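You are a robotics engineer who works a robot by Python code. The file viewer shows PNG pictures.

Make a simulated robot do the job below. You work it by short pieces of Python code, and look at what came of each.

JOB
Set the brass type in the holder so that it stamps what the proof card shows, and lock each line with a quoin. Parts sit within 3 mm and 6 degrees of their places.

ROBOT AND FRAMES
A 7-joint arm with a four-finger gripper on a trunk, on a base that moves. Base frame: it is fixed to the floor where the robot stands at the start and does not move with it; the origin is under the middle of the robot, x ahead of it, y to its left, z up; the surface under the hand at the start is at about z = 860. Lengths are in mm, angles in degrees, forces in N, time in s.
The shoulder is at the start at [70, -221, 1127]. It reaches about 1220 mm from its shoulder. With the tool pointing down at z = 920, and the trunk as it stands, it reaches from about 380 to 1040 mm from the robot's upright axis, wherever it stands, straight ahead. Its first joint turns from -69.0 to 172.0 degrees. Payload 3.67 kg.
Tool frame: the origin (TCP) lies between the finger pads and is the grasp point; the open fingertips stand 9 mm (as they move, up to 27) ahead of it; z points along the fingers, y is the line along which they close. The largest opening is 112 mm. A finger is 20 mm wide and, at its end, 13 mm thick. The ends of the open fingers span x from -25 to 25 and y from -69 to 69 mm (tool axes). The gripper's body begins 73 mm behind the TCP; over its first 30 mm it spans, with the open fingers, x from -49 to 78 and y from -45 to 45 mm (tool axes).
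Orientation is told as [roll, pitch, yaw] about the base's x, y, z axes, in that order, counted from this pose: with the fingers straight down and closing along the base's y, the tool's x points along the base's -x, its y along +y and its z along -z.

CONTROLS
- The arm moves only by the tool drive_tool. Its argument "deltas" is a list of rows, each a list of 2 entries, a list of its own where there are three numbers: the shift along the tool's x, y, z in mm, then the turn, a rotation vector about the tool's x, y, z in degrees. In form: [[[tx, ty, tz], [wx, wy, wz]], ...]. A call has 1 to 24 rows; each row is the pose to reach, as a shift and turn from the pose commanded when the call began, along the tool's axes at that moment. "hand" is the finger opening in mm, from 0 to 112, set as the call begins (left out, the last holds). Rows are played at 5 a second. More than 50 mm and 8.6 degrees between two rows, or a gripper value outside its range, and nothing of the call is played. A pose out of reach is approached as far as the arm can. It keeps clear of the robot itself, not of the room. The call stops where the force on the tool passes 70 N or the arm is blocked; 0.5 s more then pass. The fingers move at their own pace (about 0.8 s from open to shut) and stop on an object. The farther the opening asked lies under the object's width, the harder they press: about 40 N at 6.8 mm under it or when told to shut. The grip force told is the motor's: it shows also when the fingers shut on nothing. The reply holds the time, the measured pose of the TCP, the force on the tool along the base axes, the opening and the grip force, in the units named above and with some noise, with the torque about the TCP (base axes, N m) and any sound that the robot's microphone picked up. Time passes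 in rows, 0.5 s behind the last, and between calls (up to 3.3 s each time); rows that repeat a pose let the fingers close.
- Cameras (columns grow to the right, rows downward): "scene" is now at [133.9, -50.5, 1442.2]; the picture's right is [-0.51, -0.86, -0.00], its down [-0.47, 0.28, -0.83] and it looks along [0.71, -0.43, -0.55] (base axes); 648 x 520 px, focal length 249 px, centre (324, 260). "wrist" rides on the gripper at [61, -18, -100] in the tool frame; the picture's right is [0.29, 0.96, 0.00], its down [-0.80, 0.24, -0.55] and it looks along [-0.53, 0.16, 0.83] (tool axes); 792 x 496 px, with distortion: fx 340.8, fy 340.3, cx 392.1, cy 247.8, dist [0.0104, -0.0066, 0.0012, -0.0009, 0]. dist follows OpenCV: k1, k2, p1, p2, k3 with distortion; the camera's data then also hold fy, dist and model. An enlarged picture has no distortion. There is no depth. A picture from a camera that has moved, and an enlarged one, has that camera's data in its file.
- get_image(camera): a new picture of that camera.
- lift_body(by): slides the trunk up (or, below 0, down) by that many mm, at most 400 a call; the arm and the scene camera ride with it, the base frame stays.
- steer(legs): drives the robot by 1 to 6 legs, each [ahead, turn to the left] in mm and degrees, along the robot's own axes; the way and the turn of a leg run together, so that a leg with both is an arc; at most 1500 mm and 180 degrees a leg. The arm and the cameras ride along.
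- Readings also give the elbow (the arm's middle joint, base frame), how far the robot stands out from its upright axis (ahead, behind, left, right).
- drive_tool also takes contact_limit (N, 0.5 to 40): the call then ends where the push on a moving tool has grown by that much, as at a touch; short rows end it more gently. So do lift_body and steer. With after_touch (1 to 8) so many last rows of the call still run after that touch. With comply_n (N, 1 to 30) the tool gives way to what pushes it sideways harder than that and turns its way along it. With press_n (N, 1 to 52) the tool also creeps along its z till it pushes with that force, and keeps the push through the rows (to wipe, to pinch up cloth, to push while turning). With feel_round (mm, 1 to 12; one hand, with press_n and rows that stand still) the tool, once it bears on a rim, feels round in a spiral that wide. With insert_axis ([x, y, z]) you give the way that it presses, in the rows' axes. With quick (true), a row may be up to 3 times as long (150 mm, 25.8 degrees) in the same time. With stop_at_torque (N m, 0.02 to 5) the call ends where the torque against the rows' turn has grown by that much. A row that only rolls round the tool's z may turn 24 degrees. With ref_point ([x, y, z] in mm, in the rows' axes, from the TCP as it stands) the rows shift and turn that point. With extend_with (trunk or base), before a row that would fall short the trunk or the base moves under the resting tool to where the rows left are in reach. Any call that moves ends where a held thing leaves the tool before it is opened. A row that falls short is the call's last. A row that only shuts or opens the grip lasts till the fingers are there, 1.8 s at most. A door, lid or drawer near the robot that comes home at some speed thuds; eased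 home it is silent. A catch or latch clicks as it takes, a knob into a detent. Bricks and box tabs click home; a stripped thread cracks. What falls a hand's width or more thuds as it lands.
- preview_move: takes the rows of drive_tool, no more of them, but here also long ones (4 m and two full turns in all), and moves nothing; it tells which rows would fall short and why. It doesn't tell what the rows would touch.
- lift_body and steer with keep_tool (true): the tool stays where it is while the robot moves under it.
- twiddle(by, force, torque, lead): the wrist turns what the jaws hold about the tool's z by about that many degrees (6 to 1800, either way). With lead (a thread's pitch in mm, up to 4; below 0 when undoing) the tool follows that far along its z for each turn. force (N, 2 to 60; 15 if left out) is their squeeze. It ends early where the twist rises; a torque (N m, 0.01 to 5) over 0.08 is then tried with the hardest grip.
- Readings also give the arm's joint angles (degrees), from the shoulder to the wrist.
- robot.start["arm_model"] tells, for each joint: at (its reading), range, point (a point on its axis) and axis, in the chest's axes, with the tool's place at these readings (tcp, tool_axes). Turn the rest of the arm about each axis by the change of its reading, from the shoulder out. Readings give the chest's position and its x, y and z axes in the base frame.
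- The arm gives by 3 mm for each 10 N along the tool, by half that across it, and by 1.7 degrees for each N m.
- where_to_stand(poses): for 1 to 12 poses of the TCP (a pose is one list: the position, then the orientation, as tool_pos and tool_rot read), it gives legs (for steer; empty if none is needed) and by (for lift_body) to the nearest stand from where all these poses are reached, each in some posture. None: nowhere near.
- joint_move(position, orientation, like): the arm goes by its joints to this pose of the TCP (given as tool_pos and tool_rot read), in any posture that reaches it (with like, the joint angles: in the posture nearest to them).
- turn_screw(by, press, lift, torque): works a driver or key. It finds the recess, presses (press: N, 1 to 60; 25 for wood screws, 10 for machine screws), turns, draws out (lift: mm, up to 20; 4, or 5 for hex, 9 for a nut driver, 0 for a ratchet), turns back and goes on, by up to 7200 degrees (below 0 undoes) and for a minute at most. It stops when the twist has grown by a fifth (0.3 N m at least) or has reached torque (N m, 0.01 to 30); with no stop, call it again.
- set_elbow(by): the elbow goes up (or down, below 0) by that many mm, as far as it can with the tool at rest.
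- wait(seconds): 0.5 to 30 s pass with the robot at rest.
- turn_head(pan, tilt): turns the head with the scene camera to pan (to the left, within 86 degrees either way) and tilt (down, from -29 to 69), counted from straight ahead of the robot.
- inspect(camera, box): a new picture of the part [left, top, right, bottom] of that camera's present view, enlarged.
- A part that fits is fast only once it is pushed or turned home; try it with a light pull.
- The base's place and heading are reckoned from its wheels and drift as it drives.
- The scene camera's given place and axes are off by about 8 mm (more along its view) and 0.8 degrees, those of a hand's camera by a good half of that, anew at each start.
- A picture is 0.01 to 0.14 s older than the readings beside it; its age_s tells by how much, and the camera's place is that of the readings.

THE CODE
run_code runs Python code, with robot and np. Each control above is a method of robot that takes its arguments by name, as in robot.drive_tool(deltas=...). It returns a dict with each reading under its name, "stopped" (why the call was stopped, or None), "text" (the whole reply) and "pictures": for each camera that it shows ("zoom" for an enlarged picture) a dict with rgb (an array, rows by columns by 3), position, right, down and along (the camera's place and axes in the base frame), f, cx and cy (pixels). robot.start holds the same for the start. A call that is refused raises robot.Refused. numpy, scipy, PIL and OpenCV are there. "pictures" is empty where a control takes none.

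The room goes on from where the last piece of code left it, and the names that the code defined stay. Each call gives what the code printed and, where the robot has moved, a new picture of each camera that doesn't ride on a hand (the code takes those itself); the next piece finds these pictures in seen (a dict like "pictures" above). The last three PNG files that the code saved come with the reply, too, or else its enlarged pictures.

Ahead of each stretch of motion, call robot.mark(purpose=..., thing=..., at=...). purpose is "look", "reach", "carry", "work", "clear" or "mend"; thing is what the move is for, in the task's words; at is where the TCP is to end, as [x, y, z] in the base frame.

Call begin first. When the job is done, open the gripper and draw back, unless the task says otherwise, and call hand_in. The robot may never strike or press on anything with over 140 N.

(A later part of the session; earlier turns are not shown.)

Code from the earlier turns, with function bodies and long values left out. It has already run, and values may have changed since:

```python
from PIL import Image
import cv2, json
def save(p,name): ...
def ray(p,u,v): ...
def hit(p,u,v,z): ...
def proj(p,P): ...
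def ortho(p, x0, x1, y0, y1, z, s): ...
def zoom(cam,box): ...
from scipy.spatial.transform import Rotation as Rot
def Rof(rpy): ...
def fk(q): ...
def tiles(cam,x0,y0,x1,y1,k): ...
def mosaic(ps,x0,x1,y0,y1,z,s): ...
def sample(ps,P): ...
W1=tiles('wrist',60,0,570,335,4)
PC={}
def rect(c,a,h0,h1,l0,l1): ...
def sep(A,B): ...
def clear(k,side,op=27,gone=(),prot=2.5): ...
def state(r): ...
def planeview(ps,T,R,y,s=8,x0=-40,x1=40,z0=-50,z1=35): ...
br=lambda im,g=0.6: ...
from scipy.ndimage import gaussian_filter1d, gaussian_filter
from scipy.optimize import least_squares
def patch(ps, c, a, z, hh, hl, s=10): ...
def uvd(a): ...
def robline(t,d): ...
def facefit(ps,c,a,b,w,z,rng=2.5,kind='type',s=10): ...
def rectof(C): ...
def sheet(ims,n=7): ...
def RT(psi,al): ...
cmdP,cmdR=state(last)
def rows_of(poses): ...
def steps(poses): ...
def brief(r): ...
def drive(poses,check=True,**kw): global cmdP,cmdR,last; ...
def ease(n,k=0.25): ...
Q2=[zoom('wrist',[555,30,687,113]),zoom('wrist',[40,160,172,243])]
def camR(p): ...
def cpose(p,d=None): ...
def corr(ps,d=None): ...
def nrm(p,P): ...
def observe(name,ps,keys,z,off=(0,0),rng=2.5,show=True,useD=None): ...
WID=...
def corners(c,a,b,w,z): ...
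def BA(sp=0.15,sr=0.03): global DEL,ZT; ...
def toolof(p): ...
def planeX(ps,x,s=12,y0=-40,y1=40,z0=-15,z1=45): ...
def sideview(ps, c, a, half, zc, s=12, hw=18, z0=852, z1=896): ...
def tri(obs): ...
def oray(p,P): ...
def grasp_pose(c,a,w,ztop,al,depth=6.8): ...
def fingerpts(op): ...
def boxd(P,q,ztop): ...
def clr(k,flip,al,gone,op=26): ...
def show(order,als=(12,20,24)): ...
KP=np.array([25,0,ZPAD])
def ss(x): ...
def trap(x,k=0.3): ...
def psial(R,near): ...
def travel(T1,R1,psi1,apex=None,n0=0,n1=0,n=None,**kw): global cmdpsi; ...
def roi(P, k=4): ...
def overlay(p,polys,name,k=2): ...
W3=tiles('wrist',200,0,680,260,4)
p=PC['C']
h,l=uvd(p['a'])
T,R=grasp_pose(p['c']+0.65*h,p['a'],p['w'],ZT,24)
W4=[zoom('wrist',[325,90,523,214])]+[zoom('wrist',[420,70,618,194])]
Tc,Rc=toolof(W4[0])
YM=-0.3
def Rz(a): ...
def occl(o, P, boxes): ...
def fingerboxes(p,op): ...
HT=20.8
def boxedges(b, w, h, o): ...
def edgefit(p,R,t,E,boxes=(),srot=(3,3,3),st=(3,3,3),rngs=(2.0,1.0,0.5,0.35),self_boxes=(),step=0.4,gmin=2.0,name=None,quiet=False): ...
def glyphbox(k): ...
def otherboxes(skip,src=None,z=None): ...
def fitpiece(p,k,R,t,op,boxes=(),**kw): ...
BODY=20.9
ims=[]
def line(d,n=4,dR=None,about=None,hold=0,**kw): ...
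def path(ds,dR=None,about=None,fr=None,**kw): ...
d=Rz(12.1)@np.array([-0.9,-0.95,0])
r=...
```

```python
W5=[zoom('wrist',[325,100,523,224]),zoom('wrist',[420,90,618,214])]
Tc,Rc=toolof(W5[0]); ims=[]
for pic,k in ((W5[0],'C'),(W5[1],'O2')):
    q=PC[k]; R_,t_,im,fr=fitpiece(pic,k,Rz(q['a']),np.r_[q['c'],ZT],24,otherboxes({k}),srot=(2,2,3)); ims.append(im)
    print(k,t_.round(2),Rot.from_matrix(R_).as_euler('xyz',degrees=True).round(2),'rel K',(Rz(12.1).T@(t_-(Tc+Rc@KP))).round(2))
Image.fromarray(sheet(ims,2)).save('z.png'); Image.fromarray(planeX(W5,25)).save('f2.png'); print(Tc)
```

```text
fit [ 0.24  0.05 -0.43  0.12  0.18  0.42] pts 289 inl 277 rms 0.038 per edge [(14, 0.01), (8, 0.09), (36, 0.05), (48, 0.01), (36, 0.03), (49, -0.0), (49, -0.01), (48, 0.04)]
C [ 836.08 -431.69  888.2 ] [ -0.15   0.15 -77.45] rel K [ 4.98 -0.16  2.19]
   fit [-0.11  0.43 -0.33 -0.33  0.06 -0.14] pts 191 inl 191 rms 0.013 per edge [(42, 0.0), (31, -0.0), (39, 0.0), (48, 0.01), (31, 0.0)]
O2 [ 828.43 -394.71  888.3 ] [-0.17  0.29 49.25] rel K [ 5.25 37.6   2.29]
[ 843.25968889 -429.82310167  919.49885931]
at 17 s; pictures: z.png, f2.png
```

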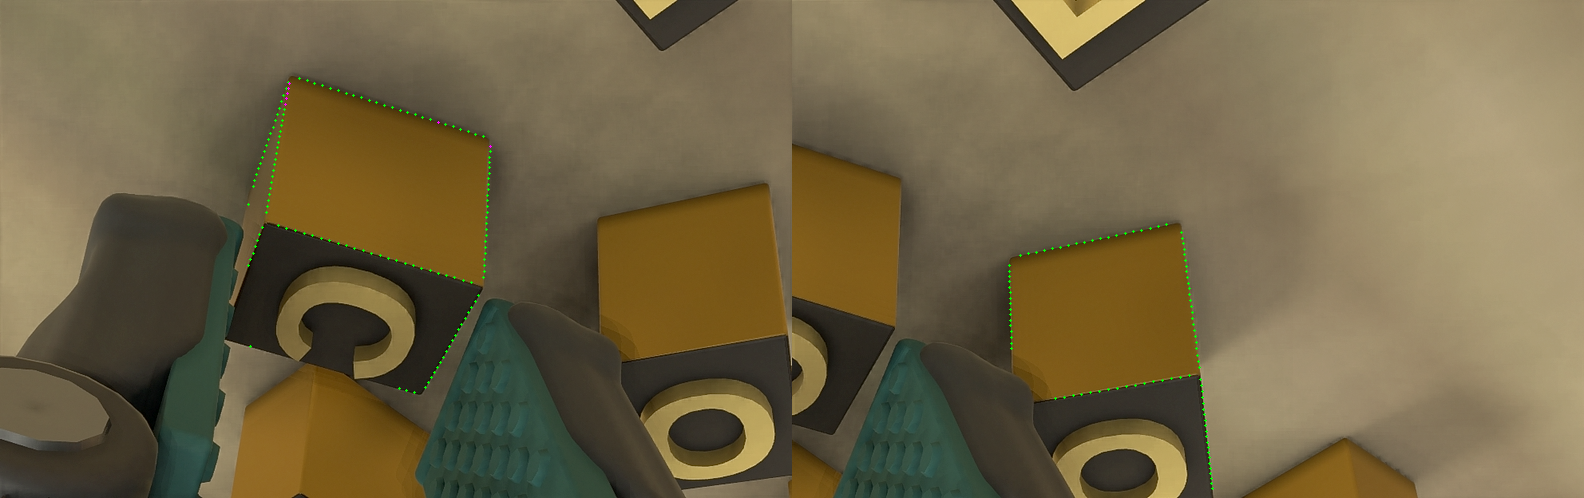

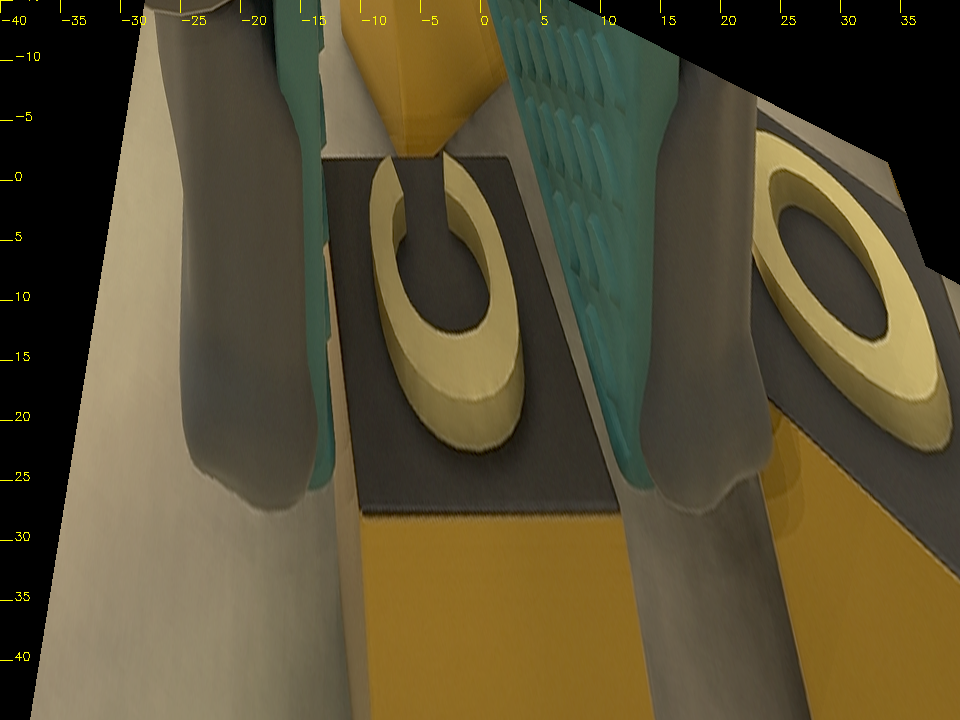

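```python
d=Rz(12.1)@np.array([0.9,-1.1,0])
r=path([d*0.7,d+[0,0,-0.8],d+[0,0,-3],d+[0,0,-4.6]],contact_limit=6)
if not r['stopped']:
    z=zoom('wrist',[325,100,523,224]); save(z,'z0.png')
    r=path([[0,0,0]]*2,hand=16)
    G1=zoom('wrist',[325,100,523,224]); save(G1,'z1.png')
```

```text
t=18.4 tool_pos=[845.2, -432.0, 915.6] tool_rot=[-0.1, -24.1, 12.2] wrist_force=[0.0, -0.6, 0.4] wrist_torque=[0.01, -0.01, -0.01] grip_width=23.6 grip_force=0.3 joint angles=[145.6, 10.2, 3.4, 120.3, -24.8, -3.2, 1.7] stopped=None | joints allow a turn about the tool's z of=[270.0, -220.0]
   err [ 0.59  0.29 -0.1 ] [0. 0. 0.] steps 2.2 0.0 4
t=19.7 tool_pos=[844.8, -431.9, 915.3] tool_rot=[-0.1, -24.1, 12.2] wrist_force=[-0.3, -0.4, 0.1] wrist_torque=[-0.02, -0.03, -0.01] grip_width=21.3 grip_force=23.2 joint angles=[145.6, 10.2, 3.4, 120.4, -24.8, -3.1, 1.7] stopped=None | mean force=[-0.2, -0.18, 0.22] | joints allow a turn about the tool's z of=[270.0, -220.0]
   err [ 0.19  0.39 -0.4 ] [0. 0. 0.] steps 0.0 0.0 2
at 20 s; pictures: scene, z0.png, z1.png
```

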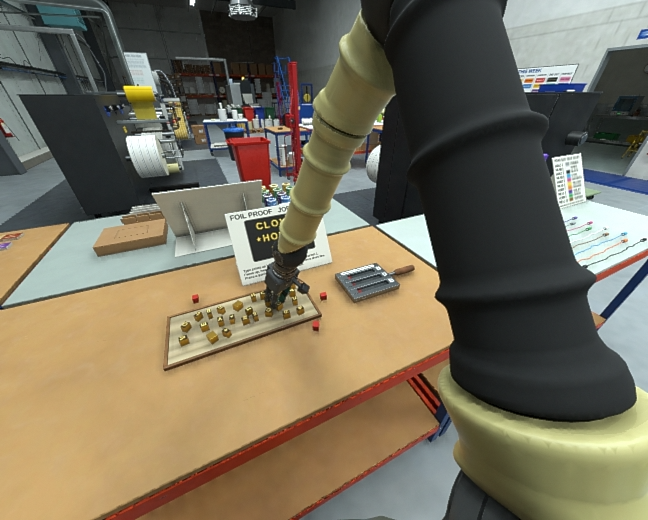

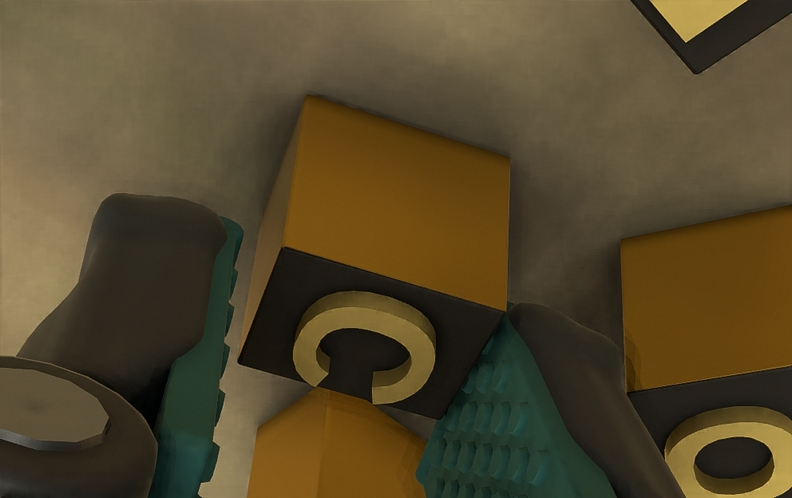

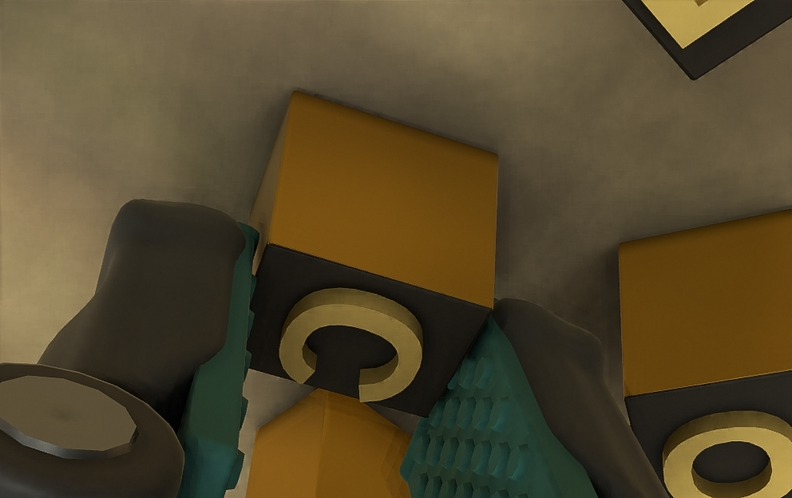

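```python
def inhand(pic,k,init=None,**kw):
    T,R=toolof(pic)
    if init is None:
        Tg,Rg=grasp_pose(np.zeros(2),0,WID[k],0,psial(R,0)[1]); init=(Rg.T,Rg.T@(-Tg)+[0,YM,0])
    R_,t_,im,fr=fitpiece(pic,k,R@init[0],T+R@init[1],21,**kw)
    Rh,th=R.T@R_,R.T@(t_-T)
    L=RT(90,psial(R,0)[1])
    print('   in hand',k,'rel K (head,left,up)',(L@(th-KP)).round(2),'tilt',Rot.from_matrix(L@Rh).as_euler('xyz',degrees=True).round(2),'frac',round(fr,2))
    return (Rh,th),im
IH,im=inhand(G1,'C'); Image.fromarray(im).save('z.png')
HA=-12.6; h,l=uvd(HA)
tgt=np.r_[np.array([789,-817])+l*13,884+25+HT]
R1=RT(HA+90,24); T1=tgt-R1@IH[1]
robot.mark(purpose='carry',thing='type C',at=[float(x) for x in T1-[0,0,35]])
del PC['C']
r=travel(T1,R1,HA+90,apex=935,n0=2)
w6=robot.get_image(camera='wrist')['pictures']['wrist']; save(w6,'w.png')
```

```text
fit [-0.73  0.27 -0.36  0.34  0.3   0.33] pts 236 inl 216 rms 0.031 per edge [(4, 0.14), (36, 0.02), (48, 0.04), (49, 0.0), (49, -0.0), (48, 0.01)]
   in hand C rel K (head,left,up) [-0.11  3.3   6.45] tilt [-0.22  0.39  0.34] frac 0.92
t=23.2 tool_pos=[793.0, -794.8, 956.4] tool_rot=[-0.1, -24.1, 77.4] wrist_force=[0.9, -0.8, -1.2] wrist_torque=[0.0, -0.01, 0.01] grip_width=21.3 grip_force=23.4 joint angles=[146.4, 63.5, 14.5, 88.1, -40.5, -67.1, -87.4] stopped=None | joints allow a turn about the tool's z of=[330.0, -90.0]
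   err [-0.94  0.61 -0.43] [ 0.08 -0.11 -0.04] steps 39.4 7.0 15
at 23 s; pictures: scene, z.png, w.png
```

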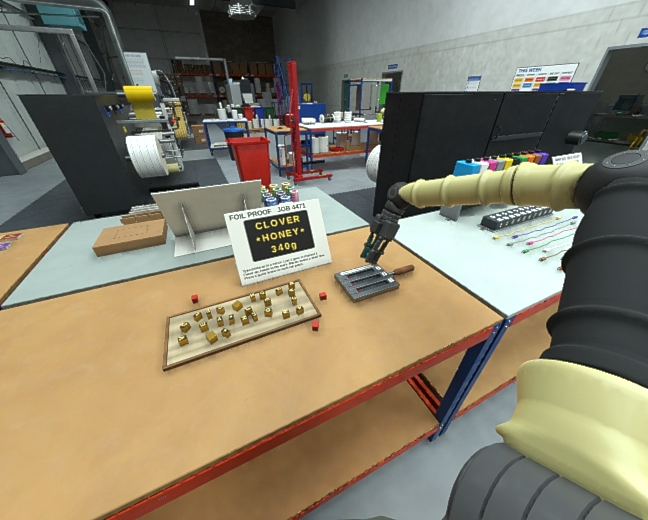

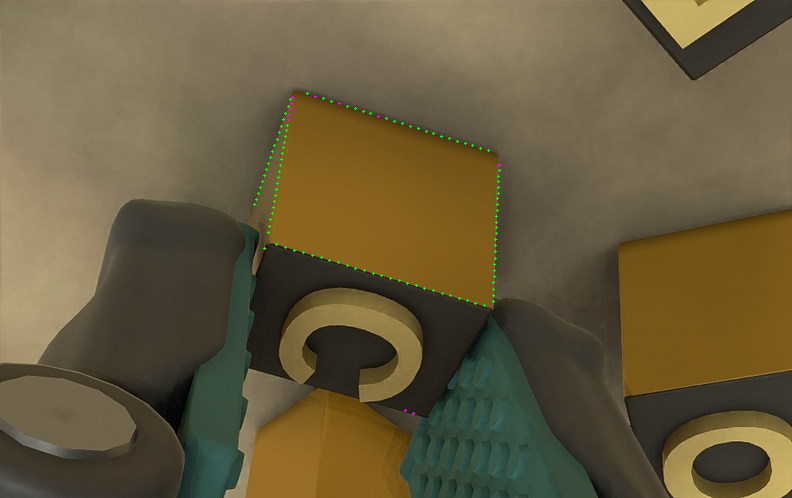

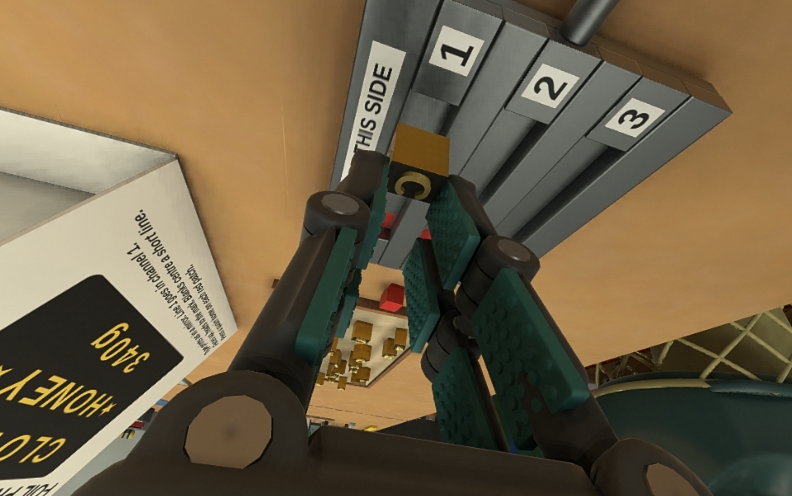

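```python
W6=tiles('wrist',330,0,735,275,4); print(len(W6))
G2=zoom('wrist',[325,85,523,209])
IH,im=inhand(G2,'C',IH); Image.fromarray(br(G2['rgb'],0.7)).save('z.png')
def hview(ps,c,a,z,h0,h1,l0,l1,s=8):
    h,l=uvd(a); H,L=np.meshgrid(h1-np.arange(int((h1-h0)*s))/s,l1-np.arange(int((l1-l0)*s))/s,indexing='ij')
    P=np.concatenate([c+H[...,None]*h+L[...,None]*l,np.full(H.shape+(1,),z)],-1); im=br(sample(ps,P),0.75).copy()
    for v in range(int(np.ceil(h0/10))*10,h1,10): y=int((h1-v)*s); cv2.line(im,(0,y),(10,y),(255,255,0),1); cv2.putText(im,str(v),(12,y+4),0,.4,(255,255,0))
    for v in range(int(np.ceil(l0/10))*10,l1,10): x=int((l1-v)*s); cv2.line(im,(x,0),(x,10),(255,255,0),1); cv2.putText(im,str(v),(x-8,22),0,.4,(255,255,0))
    return im
Image.fromarray(hview(corr(W6),np.array([789,-817.]),HA,884,-125,45,-45,150,s=7)).save('o1.png')
S2=tiles('scene',330,250,420,310,6)
Image.fromarray(hview(S2,np.array([789,-820.]),HA,884,-125,45,-45,165,s=6)).save('o2.png')
```

```text
9
   fit [ 0.02 -0.28  0.3   0.02 -0.37 -0.38] pts 237 inl 226 rms 0.014 per edge [(5, 0.04), (36, 0.01), (48, 0.0), (49, 0.0), (49, -0.0), (48, 0.0)]
   in hand C rel K (head,left,up) [-0.03  3.02  6.75] tilt [-0.11  0.03 -0.04] frac 0.95
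at 23 s; pictures: z.png, o1.png, o2.png
```

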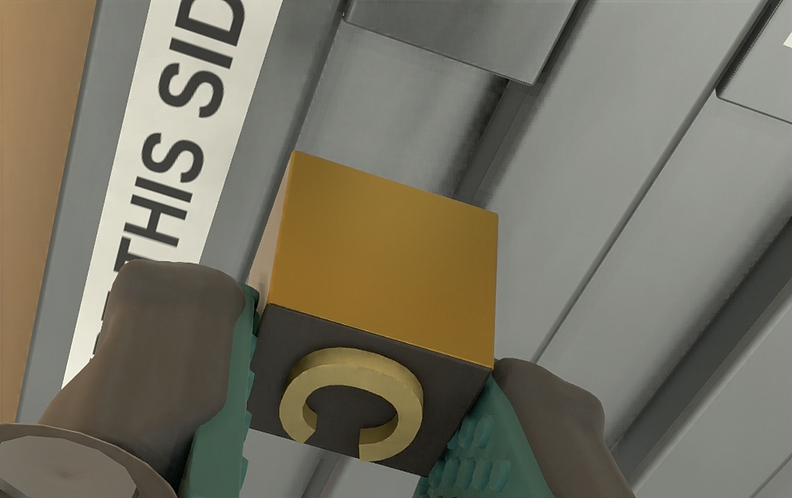

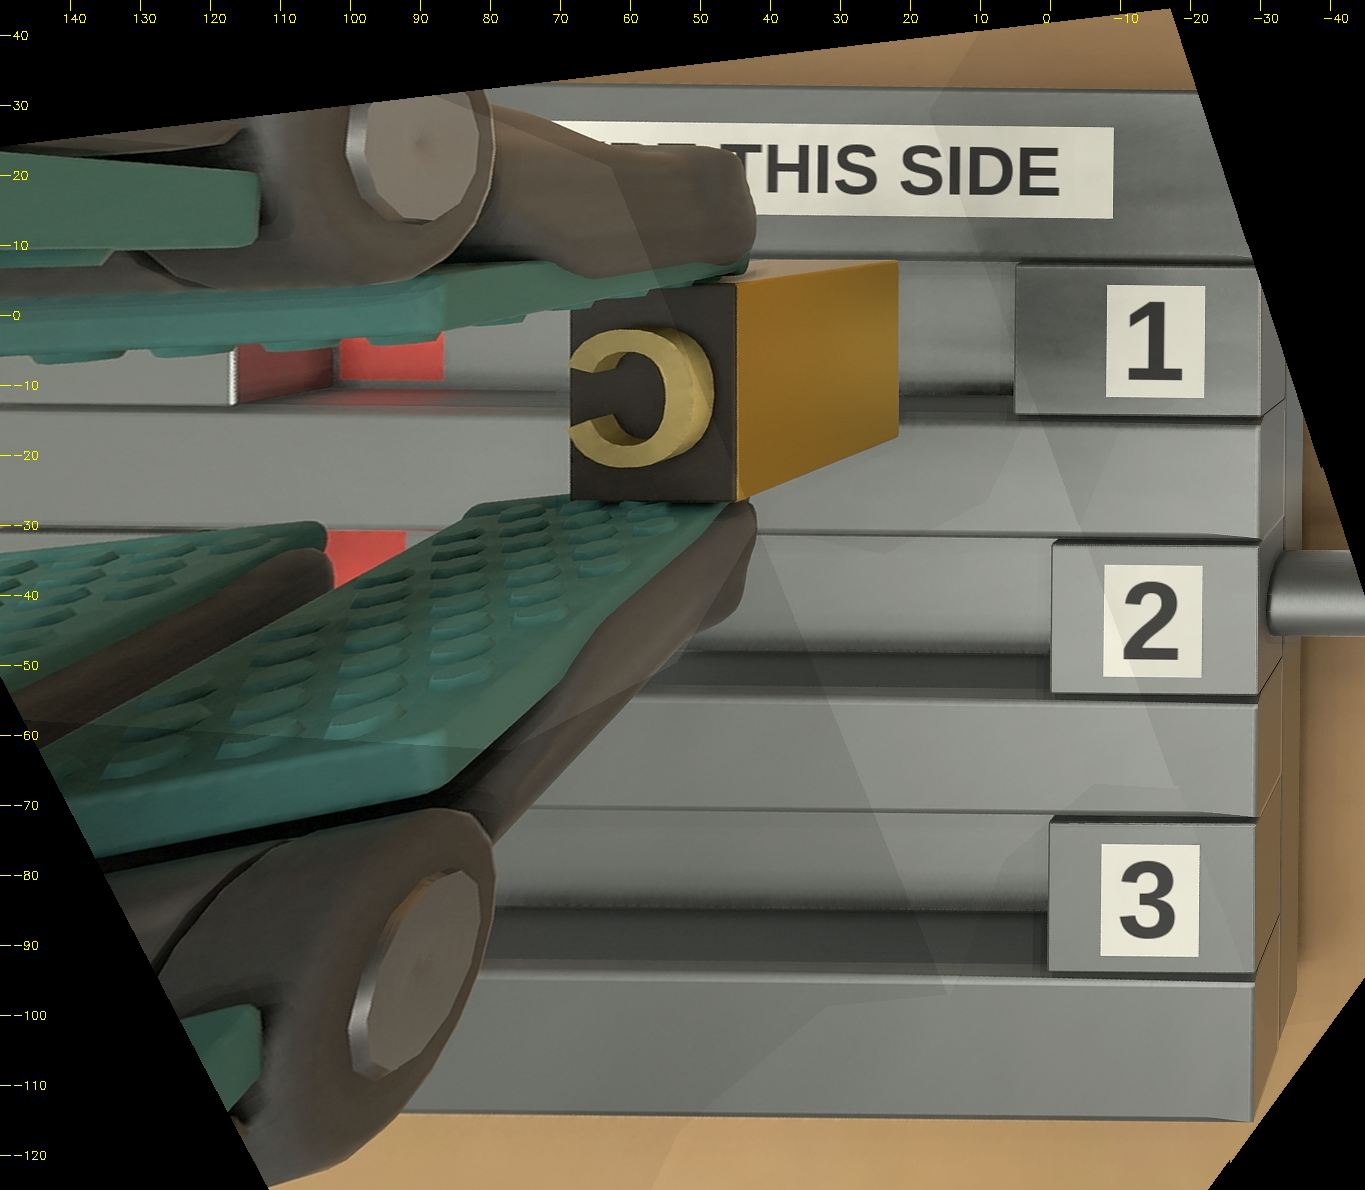

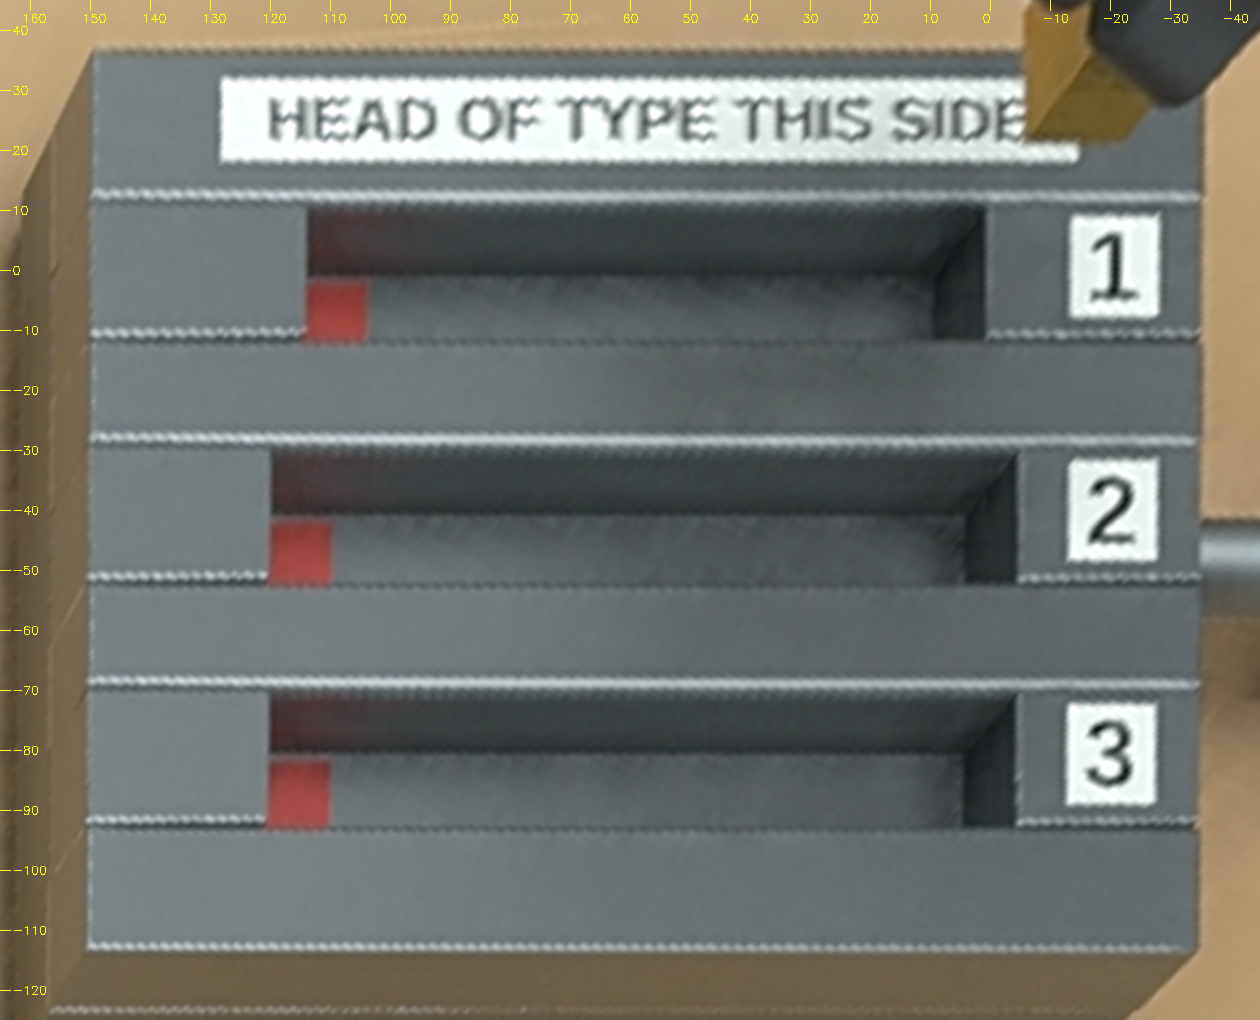

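```python
h,l=uvd(HA); c6=corr(W6)
HC=np.array([789,-817.])+h*(-43.4)+l*(-0.2); HA=-13.2; HZ=883.7
def hraw(ps,c,a,z,h0,h1,l0,l1,s=20):
    h,l=uvd(a); hs=np.arange(h0,h1,1/s); ls=np.arange(l0,l1,1/s); H,L=np.meshgrid(hs,ls,indexing='ij')
    return sample(ps,np.concatenate([c+H[...,None]*h+L[...,None]*l,np.full(H.shape+(1,),z)],-1)).astype(float).mean(2),hs,ls
def peaks(pr,xs,th=1.0):
    g=gaussian_filter1d(pr,1.5,order=1); a=abs(g)
    return [(round(xs[i],2),round(g[i],1)) for i in range(2,len(g)-2) if a[i]>th and a[i]>=a[i-2:i+3].max()]
fmt=lambda L:' '.join(f'{a:.2f}({b:+.1f})' for a,b in L)
for l0,l1 in ((-10,-8.8),(-21,-20),(-5,-2),(8,18)):
    im,hs,ls=hraw(c6,HC,HA,HZ,-76,80,l0,l1); print('across at',l0,fmt(peaks(im.mean(1),hs,0.9)))
for h0,h1 in ((46.2,47.2),(32.4,33),(6.2,7.2),(-7.6,-6.8),(-33.8,-32.8),(-47.5,-46.8),(69.5,70.5)):
    im,hs,ls=hraw(c6,HC,HA,HZ,h0,h1,-33,14); print('along at',h0,fmt(peaks(im.mean(0),ls,0.9)))
Image.fromarray(hview(c6,HC,HA,HZ,-15,60,-35,30,s=16)).save('o1.png')
```

```text
across at -10 -72.15(+1.8) -71.90(-13.2) -71.20(+9.3) -70.90(-0.9) -52.60(+9.3) -51.95(-4.8) -51.60(-20.7) -50.80(-1.5) -50.45(+16.1) -48.25(+30.3) -48.00(-3.3) -42.55(+1.1) -32.25(-28.4) -29.85(-1.6) -29.70(+2.3) -29.50(-6.5) -29.20(-18.6) -28.90(-1.8) -28.15(+9.3) -27.45(+9.5) -23.80(+1.9) -12.75(+4.3) -12.40(-5.2) -11.80(-13.4) -11.00(-2.2) -10.60(+20.3) -8.30(+25.6) 7.75(-23.1) 10.05(-1.8) 10.35(-14.7) 10.65(-11.3) 11.15(-1.0) 11.35(+3.8) 11.75(+8.7) 12.40(+8.5) 27.05(-2.9) 27.35(-5.5) 28.10(-6.4) 28.50(-1.8) 29.10(+8.2) 29.35(+16.1) 29.60(-1.6) 31.75(+31.2) 47.80(-35.0) 50.10(+3.8) 50.35(-13.2) 50.60(-7.5) 50.95(-2.7) 51.15(+1.2) 51.70(+5.6) 52.20(+2.2) 75.25(-7.8) 75.85(+8.6)
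across at -21 -72.15(+1.7) -71.90(-13.5) -71.20(+9.8) -52.60(+9.6) -52.15(-2.7) -51.75(-24.5) -50.45(+17.5) -48.25(+29.6) -32.25(-30.1) -29.85(-1.6) -29.65(+6.4) -29.45(-12.0) -29.15(-19.4) -28.15(+10.4) -27.45(+10.8) -12.75(+4.1) -12.35(-5.7) -11.90(-17.7) -10.80(+7.9) -10.55(+22.2) -8.30(+21.3) 7.75(-22.5) 10.10(-2.3) 10.40(-14.8) 10.70(-13.8) 11.35(+3.2) 11.75(+7.8) 12.40(+10.0) 27.35(-6.1) 28.00(-7.2) 28.50(-1.9) 29.10(+8.0) 29.35(+21.5) 31.75(+25.8) 47.80(-28.9) 50.10(+2.5) 50.35(-13.9) 50.65(-8.4) 50.90(-2.1) 51.65(+4.1) 52.20(+3.8) 72.35(-1.8) 72.70(-1.6) 72.90(-1.8) 73.50(-1.6) 74.10(-1.7) 74.40(-1.8) 74.80(-1.7) 75.10(-1.7)
across at -5 -72.15(+2.2) -71.90(-14.6) -71.20(+9.2) -70.90(-0.9) -52.60(+9.3) -51.90(-6.5) -51.55(-18.9) -50.80(-1.5) -50.45(+15.3) -29.85(-1.4) -29.70(+2.4) -29.30(-14.0) -28.95(-2.5) -28.15(+9.8) -27.45(+9.1) -12.75(+4.2) -12.35(-5.2) -12.00(-6.5) -11.75(-10.8) -11.00(-2.2) -10.60(+18.3) 10.35(-13.1) 10.60(-8.8) 11.15(-1.1) 11.35(+4.2) 11.75(+9.5) 12.40(+8.5) 27.35(-4.7) 28.15(-5.0) 28.50(-1.5) 29.10(+8.4) 29.35(+13.5) 29.60(-1.6) 50.10(+4.2) 50.35(-10.5) 50.60(-6.2) 50.95(-2.7) 51.70(+6.0) 52.20(+1.4) 57.30(+34.4) 70.35(-31.1) 74.95(+1.1) 75.25(-6.7) 75.85(+7.3)
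across at 8 -71.90(-14.8) -71.20(+7.8) -52.60(+8.1) -51.90(-3.2) -51.35(-10.2) -49.55(-3.4) -41.95(+3.9) -40.35(+1.2) -39.35(+1.1) -39.15(+1.1) -28.40(+1.4) -28.15(-13.1) -27.45(+7.9) -12.70(+3.4) -12.35(-4.1) -12.00(-4.5) -11.60(-4.4) -10.10(-4.1) -5.35(+0.9) -5.10(+4.4) -4.70(+0.9) -3.35(+1.8) -2.60(+0.9) -2.15(+1.3) 11.40(-16.9) 11.75(+4.5) 12.45(+6.9) 27.40(-4.0) 28.20(-1.4) 29.35(-2.4) 29.60(+0.9) 31.45(-1.1) 31.80(-1.6) 32.40(+1.2) 33.60(+2.5) 49.00(-1.2) 50.95(-8.0) 51.70(+1.5) 52.35(+2.4) 57.35(+27.1) 60.50(-18.3) 61.70(+6.1) 64.15(+1.6) 65.80(-4.3) 66.20(-5.9) 67.35(+18.6) 70.40(-27.0) 75.25(-5.5) 75.85(+6.9)
along at 46.2 -29.75(+11.1) -29.25(+18.3) -28.90(-6.3) -21.30(+29.5) -7.25(-37.7) 5.55(+1.6) 5.75(-3.4) 5.95(+9.6)
along at 32.4 -32.80(+7.8) -29.40(+17.4) -29.10(+4.1) -28.95(-5.2) -21.30(+28.3) -7.25(-31.3) 3.75(+1.2) 5.70(-9.7) 6.00(-10.7) 6.25(+1.5) 8.00(+1.9)
along at 6.2 -31.85(-1.6) -31.10(+2.8) -30.75(+1.0) -29.55(+4.1) -29.30(+15.7) -29.05(+7.2) -21.35(+22.3) -7.30(-23.9) -6.15(+1.5) 0.15(-18.6) 0.35(+19.2)
along at -7.6 -32.75(-4.0) -31.85(-4.1) -31.35(+4.0) -29.40(+13.5) -29.10(+8.8) -21.35(+24.4) -11.35(+2.9) -7.25(-25.2) 0.10(-19.6) 0.40(-9.1) 2.35(+1.1)
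along at -33.8 -32.85(+4.3) -29.25(+8.3) -29.00(+7.6) -21.30(+29.6) -7.30(-28.8) 0.10(-15.7) 0.35(+14.4)
along at -47.5 -32.75(-4.7) -31.00(-5.0) -30.70(+5.1) -29.40(+7.7) -29.10(+9.4) -28.90(-2.5) -21.30(+30.2) -7.30(-30.7) 0.05(-14.1) 0.35(-8.6) 1.30(+1.5) 2.45(+1.7)
along at 69.5 -21.80(+13.0) -7.95(+29.5) -1.55(-0.9) 5.95(+1.0) 9.50(+0.9)
at 23 s; pictures: o1.png
```

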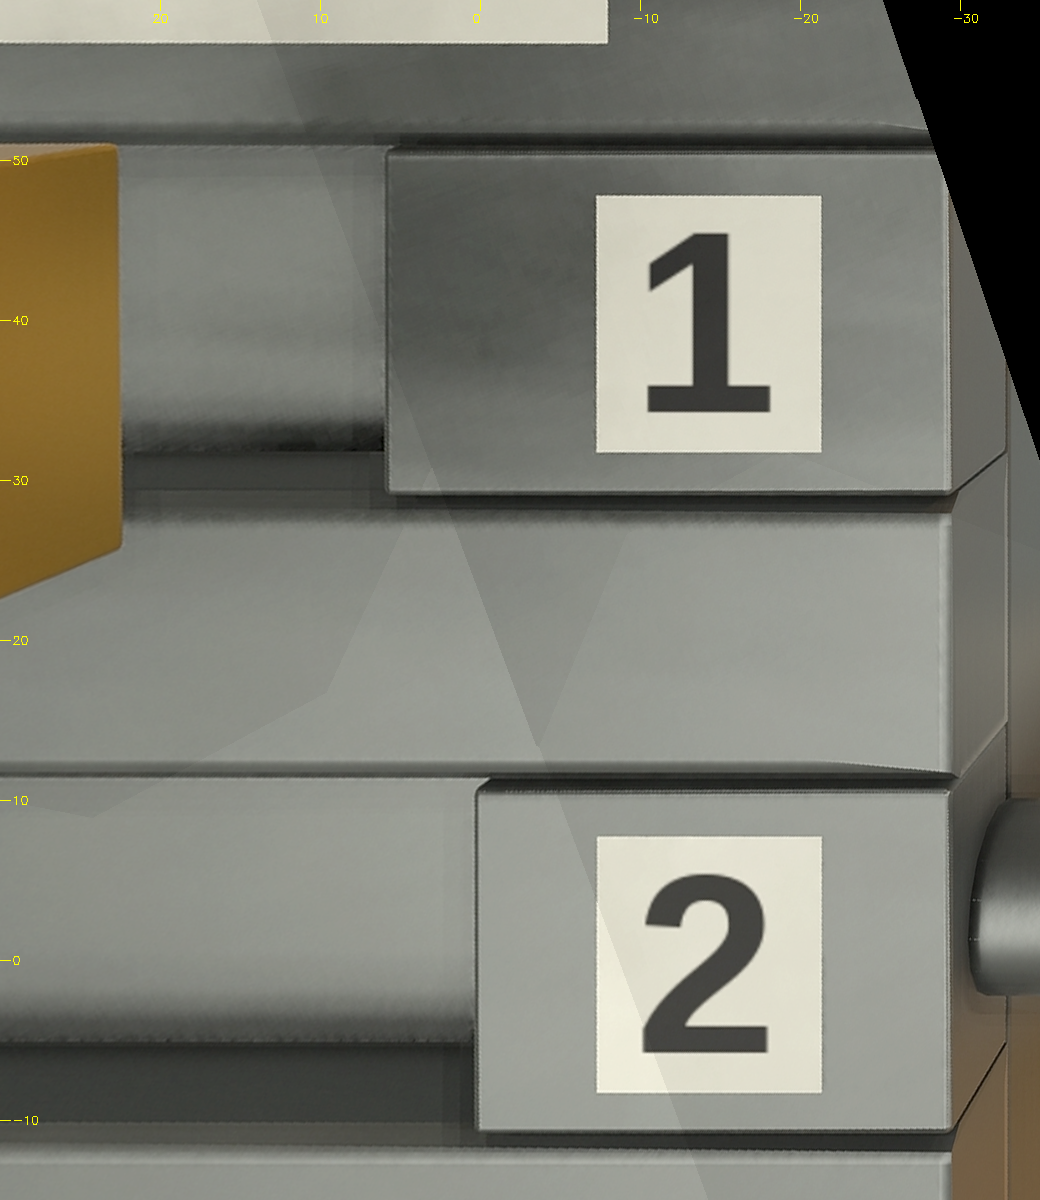

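```python
h,l=uvd(HA); HC=HC+h*(-0.25)+l*0.35
def crop(p,P,r=110,k=3):
    u,v=proj(corr([p])[0],P); im=br(np.asarray(p['rgb']),0.8); M=np.array([[k,0,-k*(u-r)],[0,k,-k*(v-r)]],float)
    print('origin',round(u-r,1),round(v-r,1)); return cv2.warpAffine(im,M,(2*r*k,2*r*k),flags=cv2.INTER_CUBIC)
def best(ps,P):
    m=[]
    for p in corr(ps):
        u,v=proj(p,P); m.append(min(u,v,791-u,495-v))
    return ps[int(np.argmax(m))]
qa=np.array([690,-480,875.]);qb=np.array([1022,-232,875.]);qc=np.array([785,-572,875.])
save(Q2[0],'q1.png'); save(Q2[1],'q2.png')
Image.fromarray(sheet([crop(best(W1,qc),qc,100,3),crop(best(W1,qb),qb,60,5)],2)).save('q3.png')
```

```text
origin 92.4 178.5
origin 97.0 327.4
at 23 s; pictures: q1.png, q2.png, q3.png
```

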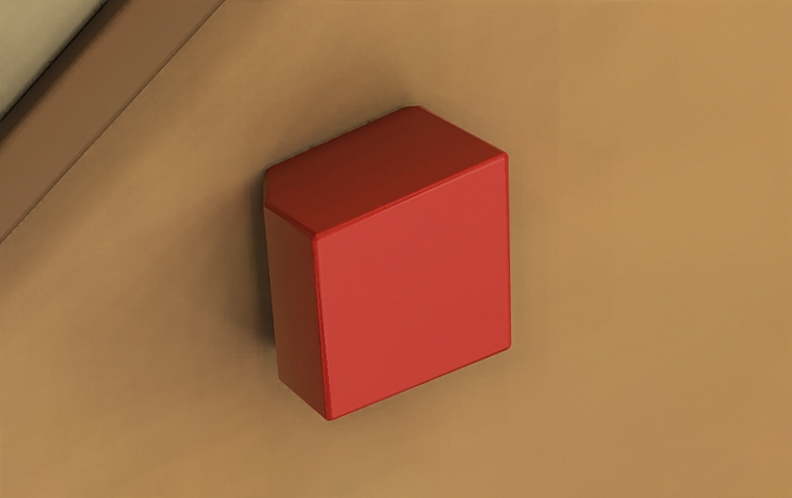

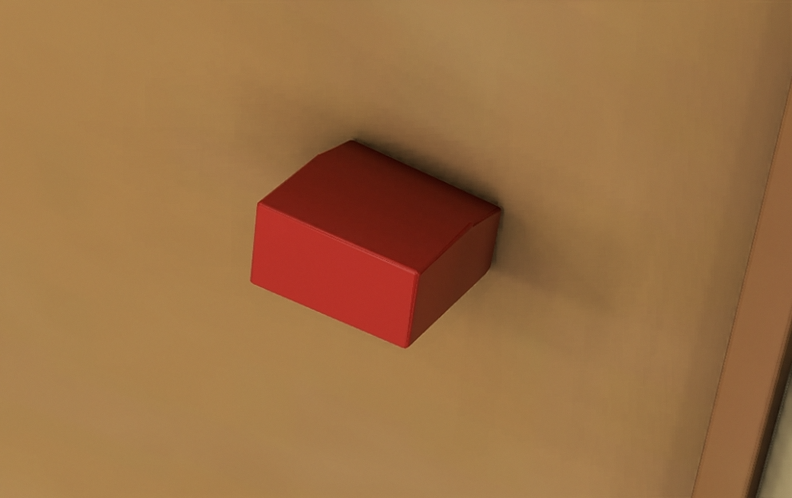

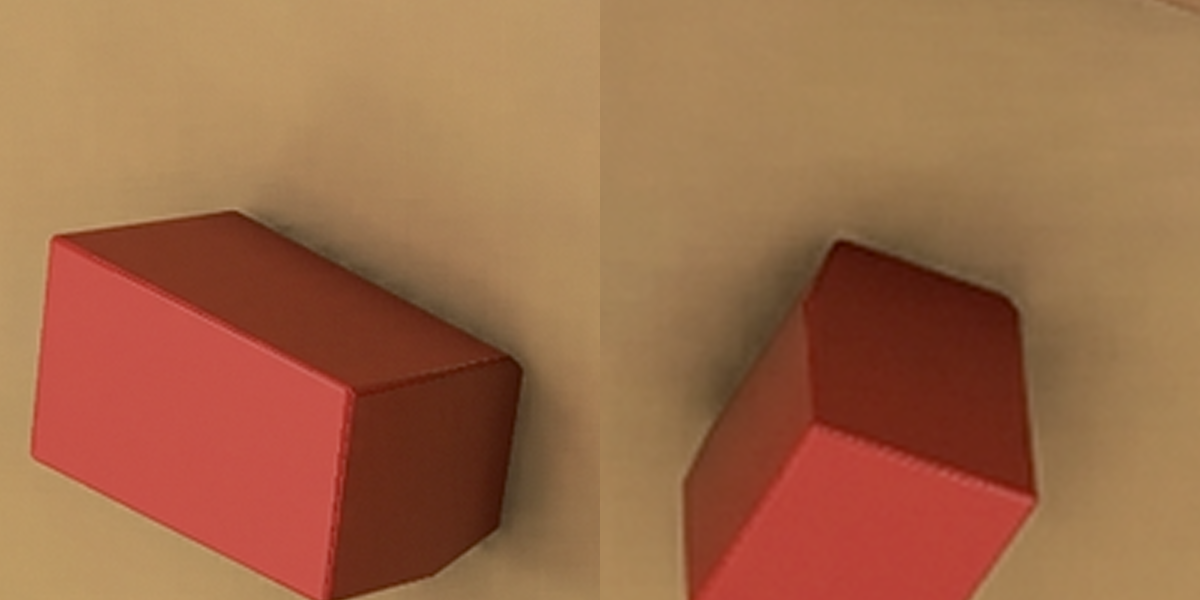

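```python
pb1=corr([best(W1,qb)])[0]; pb2=corr([Q2[1]])[0]; pa=corr([Q2[0]])[0]; pc=corr([best(W1,qc)])[0]
cb=lambda x,y:(97.0+(x-600)/5,327.4+y/5); cc=lambda x,y:(92.4+x/3,178.5+y/3)
# corner nearest the robot on the right (top), its foot, etc.
for nm,a,b in (('top near-right',(815,422),(419,273)),('top near-left',(1037,498),(408,348)),('foot near-right',(838,239),(502,208)),('knee near-right',(803,303),(474,225))):
    print(nm,tri([ray(pb1,*cb(*a)),ray(pb2,*b)]))
for z in (883,885,887):
    A=np.array([hit(pa,*q,z) for q in ((315,235),(508,153),(511,348),(329,421))]); B=np.array([hit(pb2,*q,z) for q in ((258,203),(419,273),(408,348),(250,282))]); C=np.array([hit(pc,*cc(*q),z) for q in ((52,236),(353,390),(331,603),(31,457))])
    for Q in (A,B,C): print(z,Q.mean(0).round(1),[round(np.linalg.norm(Q[(i+1)%4]-Q[i]),1) for i in range(4)],round(np.degrees(np.arctan2(*(Q[1]-Q[0]+Q[2]-Q[3])[1::-1])),1))
```

```text
top near-right (array([1029.32859719, -236.72816652,  880.76740235]), [np.float64(0.12), np.float64(0.12)])
top near-left (array([1033.41461586, -219.71430105,  880.83231191]), [np.float64(0.05), np.float64(0.05)])
foot near-right (array([1029.97116804, -233.99531281,  860.72768817]), [np.float64(0.06), np.float64(0.06)])
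knee near-right (array([1028.88858336, -237.20203475,  868.99842496]), [np.float64(0.15), np.float64(0.15)])
883 [ 705.6 -484.1  883. ] [np.float64(17.3), np.float64(20.5), np.float64(17.3), np.float64(20.6)] -132.0
883 [1039.8 -233.   883. ] [np.float64(20.5), np.float64(17.3), np.float64(20.7), np.float64(17.5)] 167.0
883 [ 793.6 -576.5  883. ] [np.float64(20.4), np.float64(17.1), np.float64(20.8), np.float64(17.4)] 71.3
885 [ 706.9 -484.2  885. ] [np.float64(17.2), np.float64(20.3), np.float64(17.2), np.float64(20.4)] -132.0
885 [1038.2 -235.3  885. ] [np.float64(20.3), np.float64(17.2), np.float64(20.5), np.float64(17.3)] 167.0
885 [ 793. -575.  885.] [np.float64(20.3), np.float64(17.0), np.float64(20.7), np.float64(17.3)] 71.3
887 [ 708.2 -484.3  887. ] [np.float64(17.0), np.float64(20.1), np.float64(17.0), np.float64(20.2)] -132.0
887 [1036.6 -237.6  887. ] [np.float64(20.1), np.float64(17.0), np.float64(20.4), np.float64(17.2)] 167.0
887 [ 792.5 -573.6  887. ] [np.float64(20.2), np.float64(16.9), np.float64(20.6), np.float64(17.2)] 71.3
at 23 s; pictures: none, as the robot has not moved
```

```python
DEP=11.3; CH={1:40.,2:0.,3:-40.}; END={1:5.5,2:0.,3:0.}
HR=Rz(HA); HTt=np.r_[HC,HZ]
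def seg(h0,l0,h1,l1,z=0): return (np.array([h0,l0,z],float),np.array([h1,l1,z],float))
HE=[]
for c in CH.values(): HE+=[seg(c-8.02,-21.65,c+8.02,-21.65),seg(c-8.02,-7.62,c+8.02,-7.62),seg(c-8.02,-21.65,c-8.02,-7.62),seg(c+8.02,-21.65,c+8.02,-7.62)]
HE+=[seg(57.55,-8.3,70.62,-8.3),seg(57.55,-8.3,57.55,130),seg(70.62,-8.3,70.62,130)]
SET={}
def setboxes(R,t,skip=()):
    return [(R,t+R@np.array([CH[c],y,HT-DEP]),[-11,-WID[j]/2-.3,-HT],[11,WID[j]/2+.3,2.2]) for j,(c,y) in SET.items() if j not in skip]
def heldbox(pic,k,IH):
    T,R=toolof(pic); return [(R@IH[0],T+R@IH[1],[-11,-WID[k]/2-.6,-HT-.6],[11,WID[k]/2+.6,2.3])]
def relpose(pic,IH,R,t):
    # bottom centre of the held piece and its turn, in the holder's frame
    T,Rt=toolof(pic); Rp=Rt@IH[0]; B=T+Rt@IH[1]+Rp@[0,0,-HT]
    return R.T@(B-t),Rot.from_matrix(R.T@Rp).as_euler('xyz',degrees=True)
Z2=zoom('wrist',[350,0,746,248])
R_,t_,im,fr=edgefit(Z2,HR,HTt,HE,fingerboxes(Z2,21)+heldbox(Z2,'C',IH),srot=(0.1,0.1,1),rngs=(1.2,0.6,0.35),gmin=6)
b,e=relpose(Z2,IH,R_,t_); print(b.round(2),e.round(2))
BOT=lambda IH:IH[1]+IH[0]@[0,0,-HT]
d=HR@(np.array([40,END[1]+8+2.0,3.0])-b)
r=line(d,n=5,dR=Rz(-e[2]),about=BOT(IH))
G2=zoom('wrist',[325,85,523,209]); IH,im0=inhand(G2,'C',IH)
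Z2=zoom('wrist',[350,0,746,248])
R_,t_,im,fr=edgefit(Z2,HR,HTt,HE,fingerboxes(Z2,21)+heldbox(Z2,'C',IH),srot=(0.1,0.1,1),rngs=(2,1.2,0.6,0.35),gmin=6)
b,e=relpose(Z2,IH,R_,t_); print(b.round(2),e.round(2))
Image.fromarray(sheet([im0,im],2)).save('z.png')
```

```text
fit [ 0.07 -0.07  0.03 -0.01 -0.06 -0.02] pts 670 inl 670 rms 0.016 per edge [(37, 0.0), (37, 0.03), (32, -0.0), (32, -0.02), (37, 0.0), (37, 0.0), (32, 0.0), (32, 0.01), (37, -0.01), (37, -0.0), (32, -0.0), (32, -0.0), (29, -0.02), (121, -0.0), (106, 0.0)]
[43.41 12.82 23.47] [-0.11 -0.1   0.51]
t=24.6 tool_pos=[791.6, -792.3, 934.6] tool_rot=[-0.1, -24.1, 76.8] wrist_force=[-0.1, 0.1, -0.4] wrist_torque=[0.04, 0.01, 0.0] grip_width=21.3 grip_force=23.5 joint angles=[145.2, 64.0, 14.1, 88.9, -40.7, -65.1, -87.3] stopped=None | joints allow a turn about the tool's z of=[330.0, -90.0]
   err [ 0.28 -0.26 -1.76] [ 0.08 -0.11 -0.13] steps 6.2 0.2 5
   fit [ 0.06 -1.47  1.65  0.25 -2.   -1.62] pts 238 inl 155 rms 0.043 per edge [(3, -0.04), (4, -0.25), (35, -0.12), (48, -0.15), (49, -0.0), (49, 0.01), (48, -0.09)]
   in hand C rel K (head,left,up) [0.37 1.59 8.4 ] tilt [ 0.69 -1.84 -1.67] frac 0.65
   fit [ 0.24 -0.5   0.43 -0.01 -0.04  0.05] pts 539 inl 539 rms 0.014 per edge [(37, -0.0), (37, 0.02), (32, 0.0), (32, -0.02), (37, 0.0), (37, -0.0), (32, 0.0), (32, 0.01), (37, -0.01), (37, -0.0), (32, -0.01), (32, 0.0), (29, -0.02), (84, -0.0), (12, 0.03)]
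[41.   15.2   4.29] [ 0.69 -1.9  -1.66]
at 25 s; pictures: scene, z.png
```

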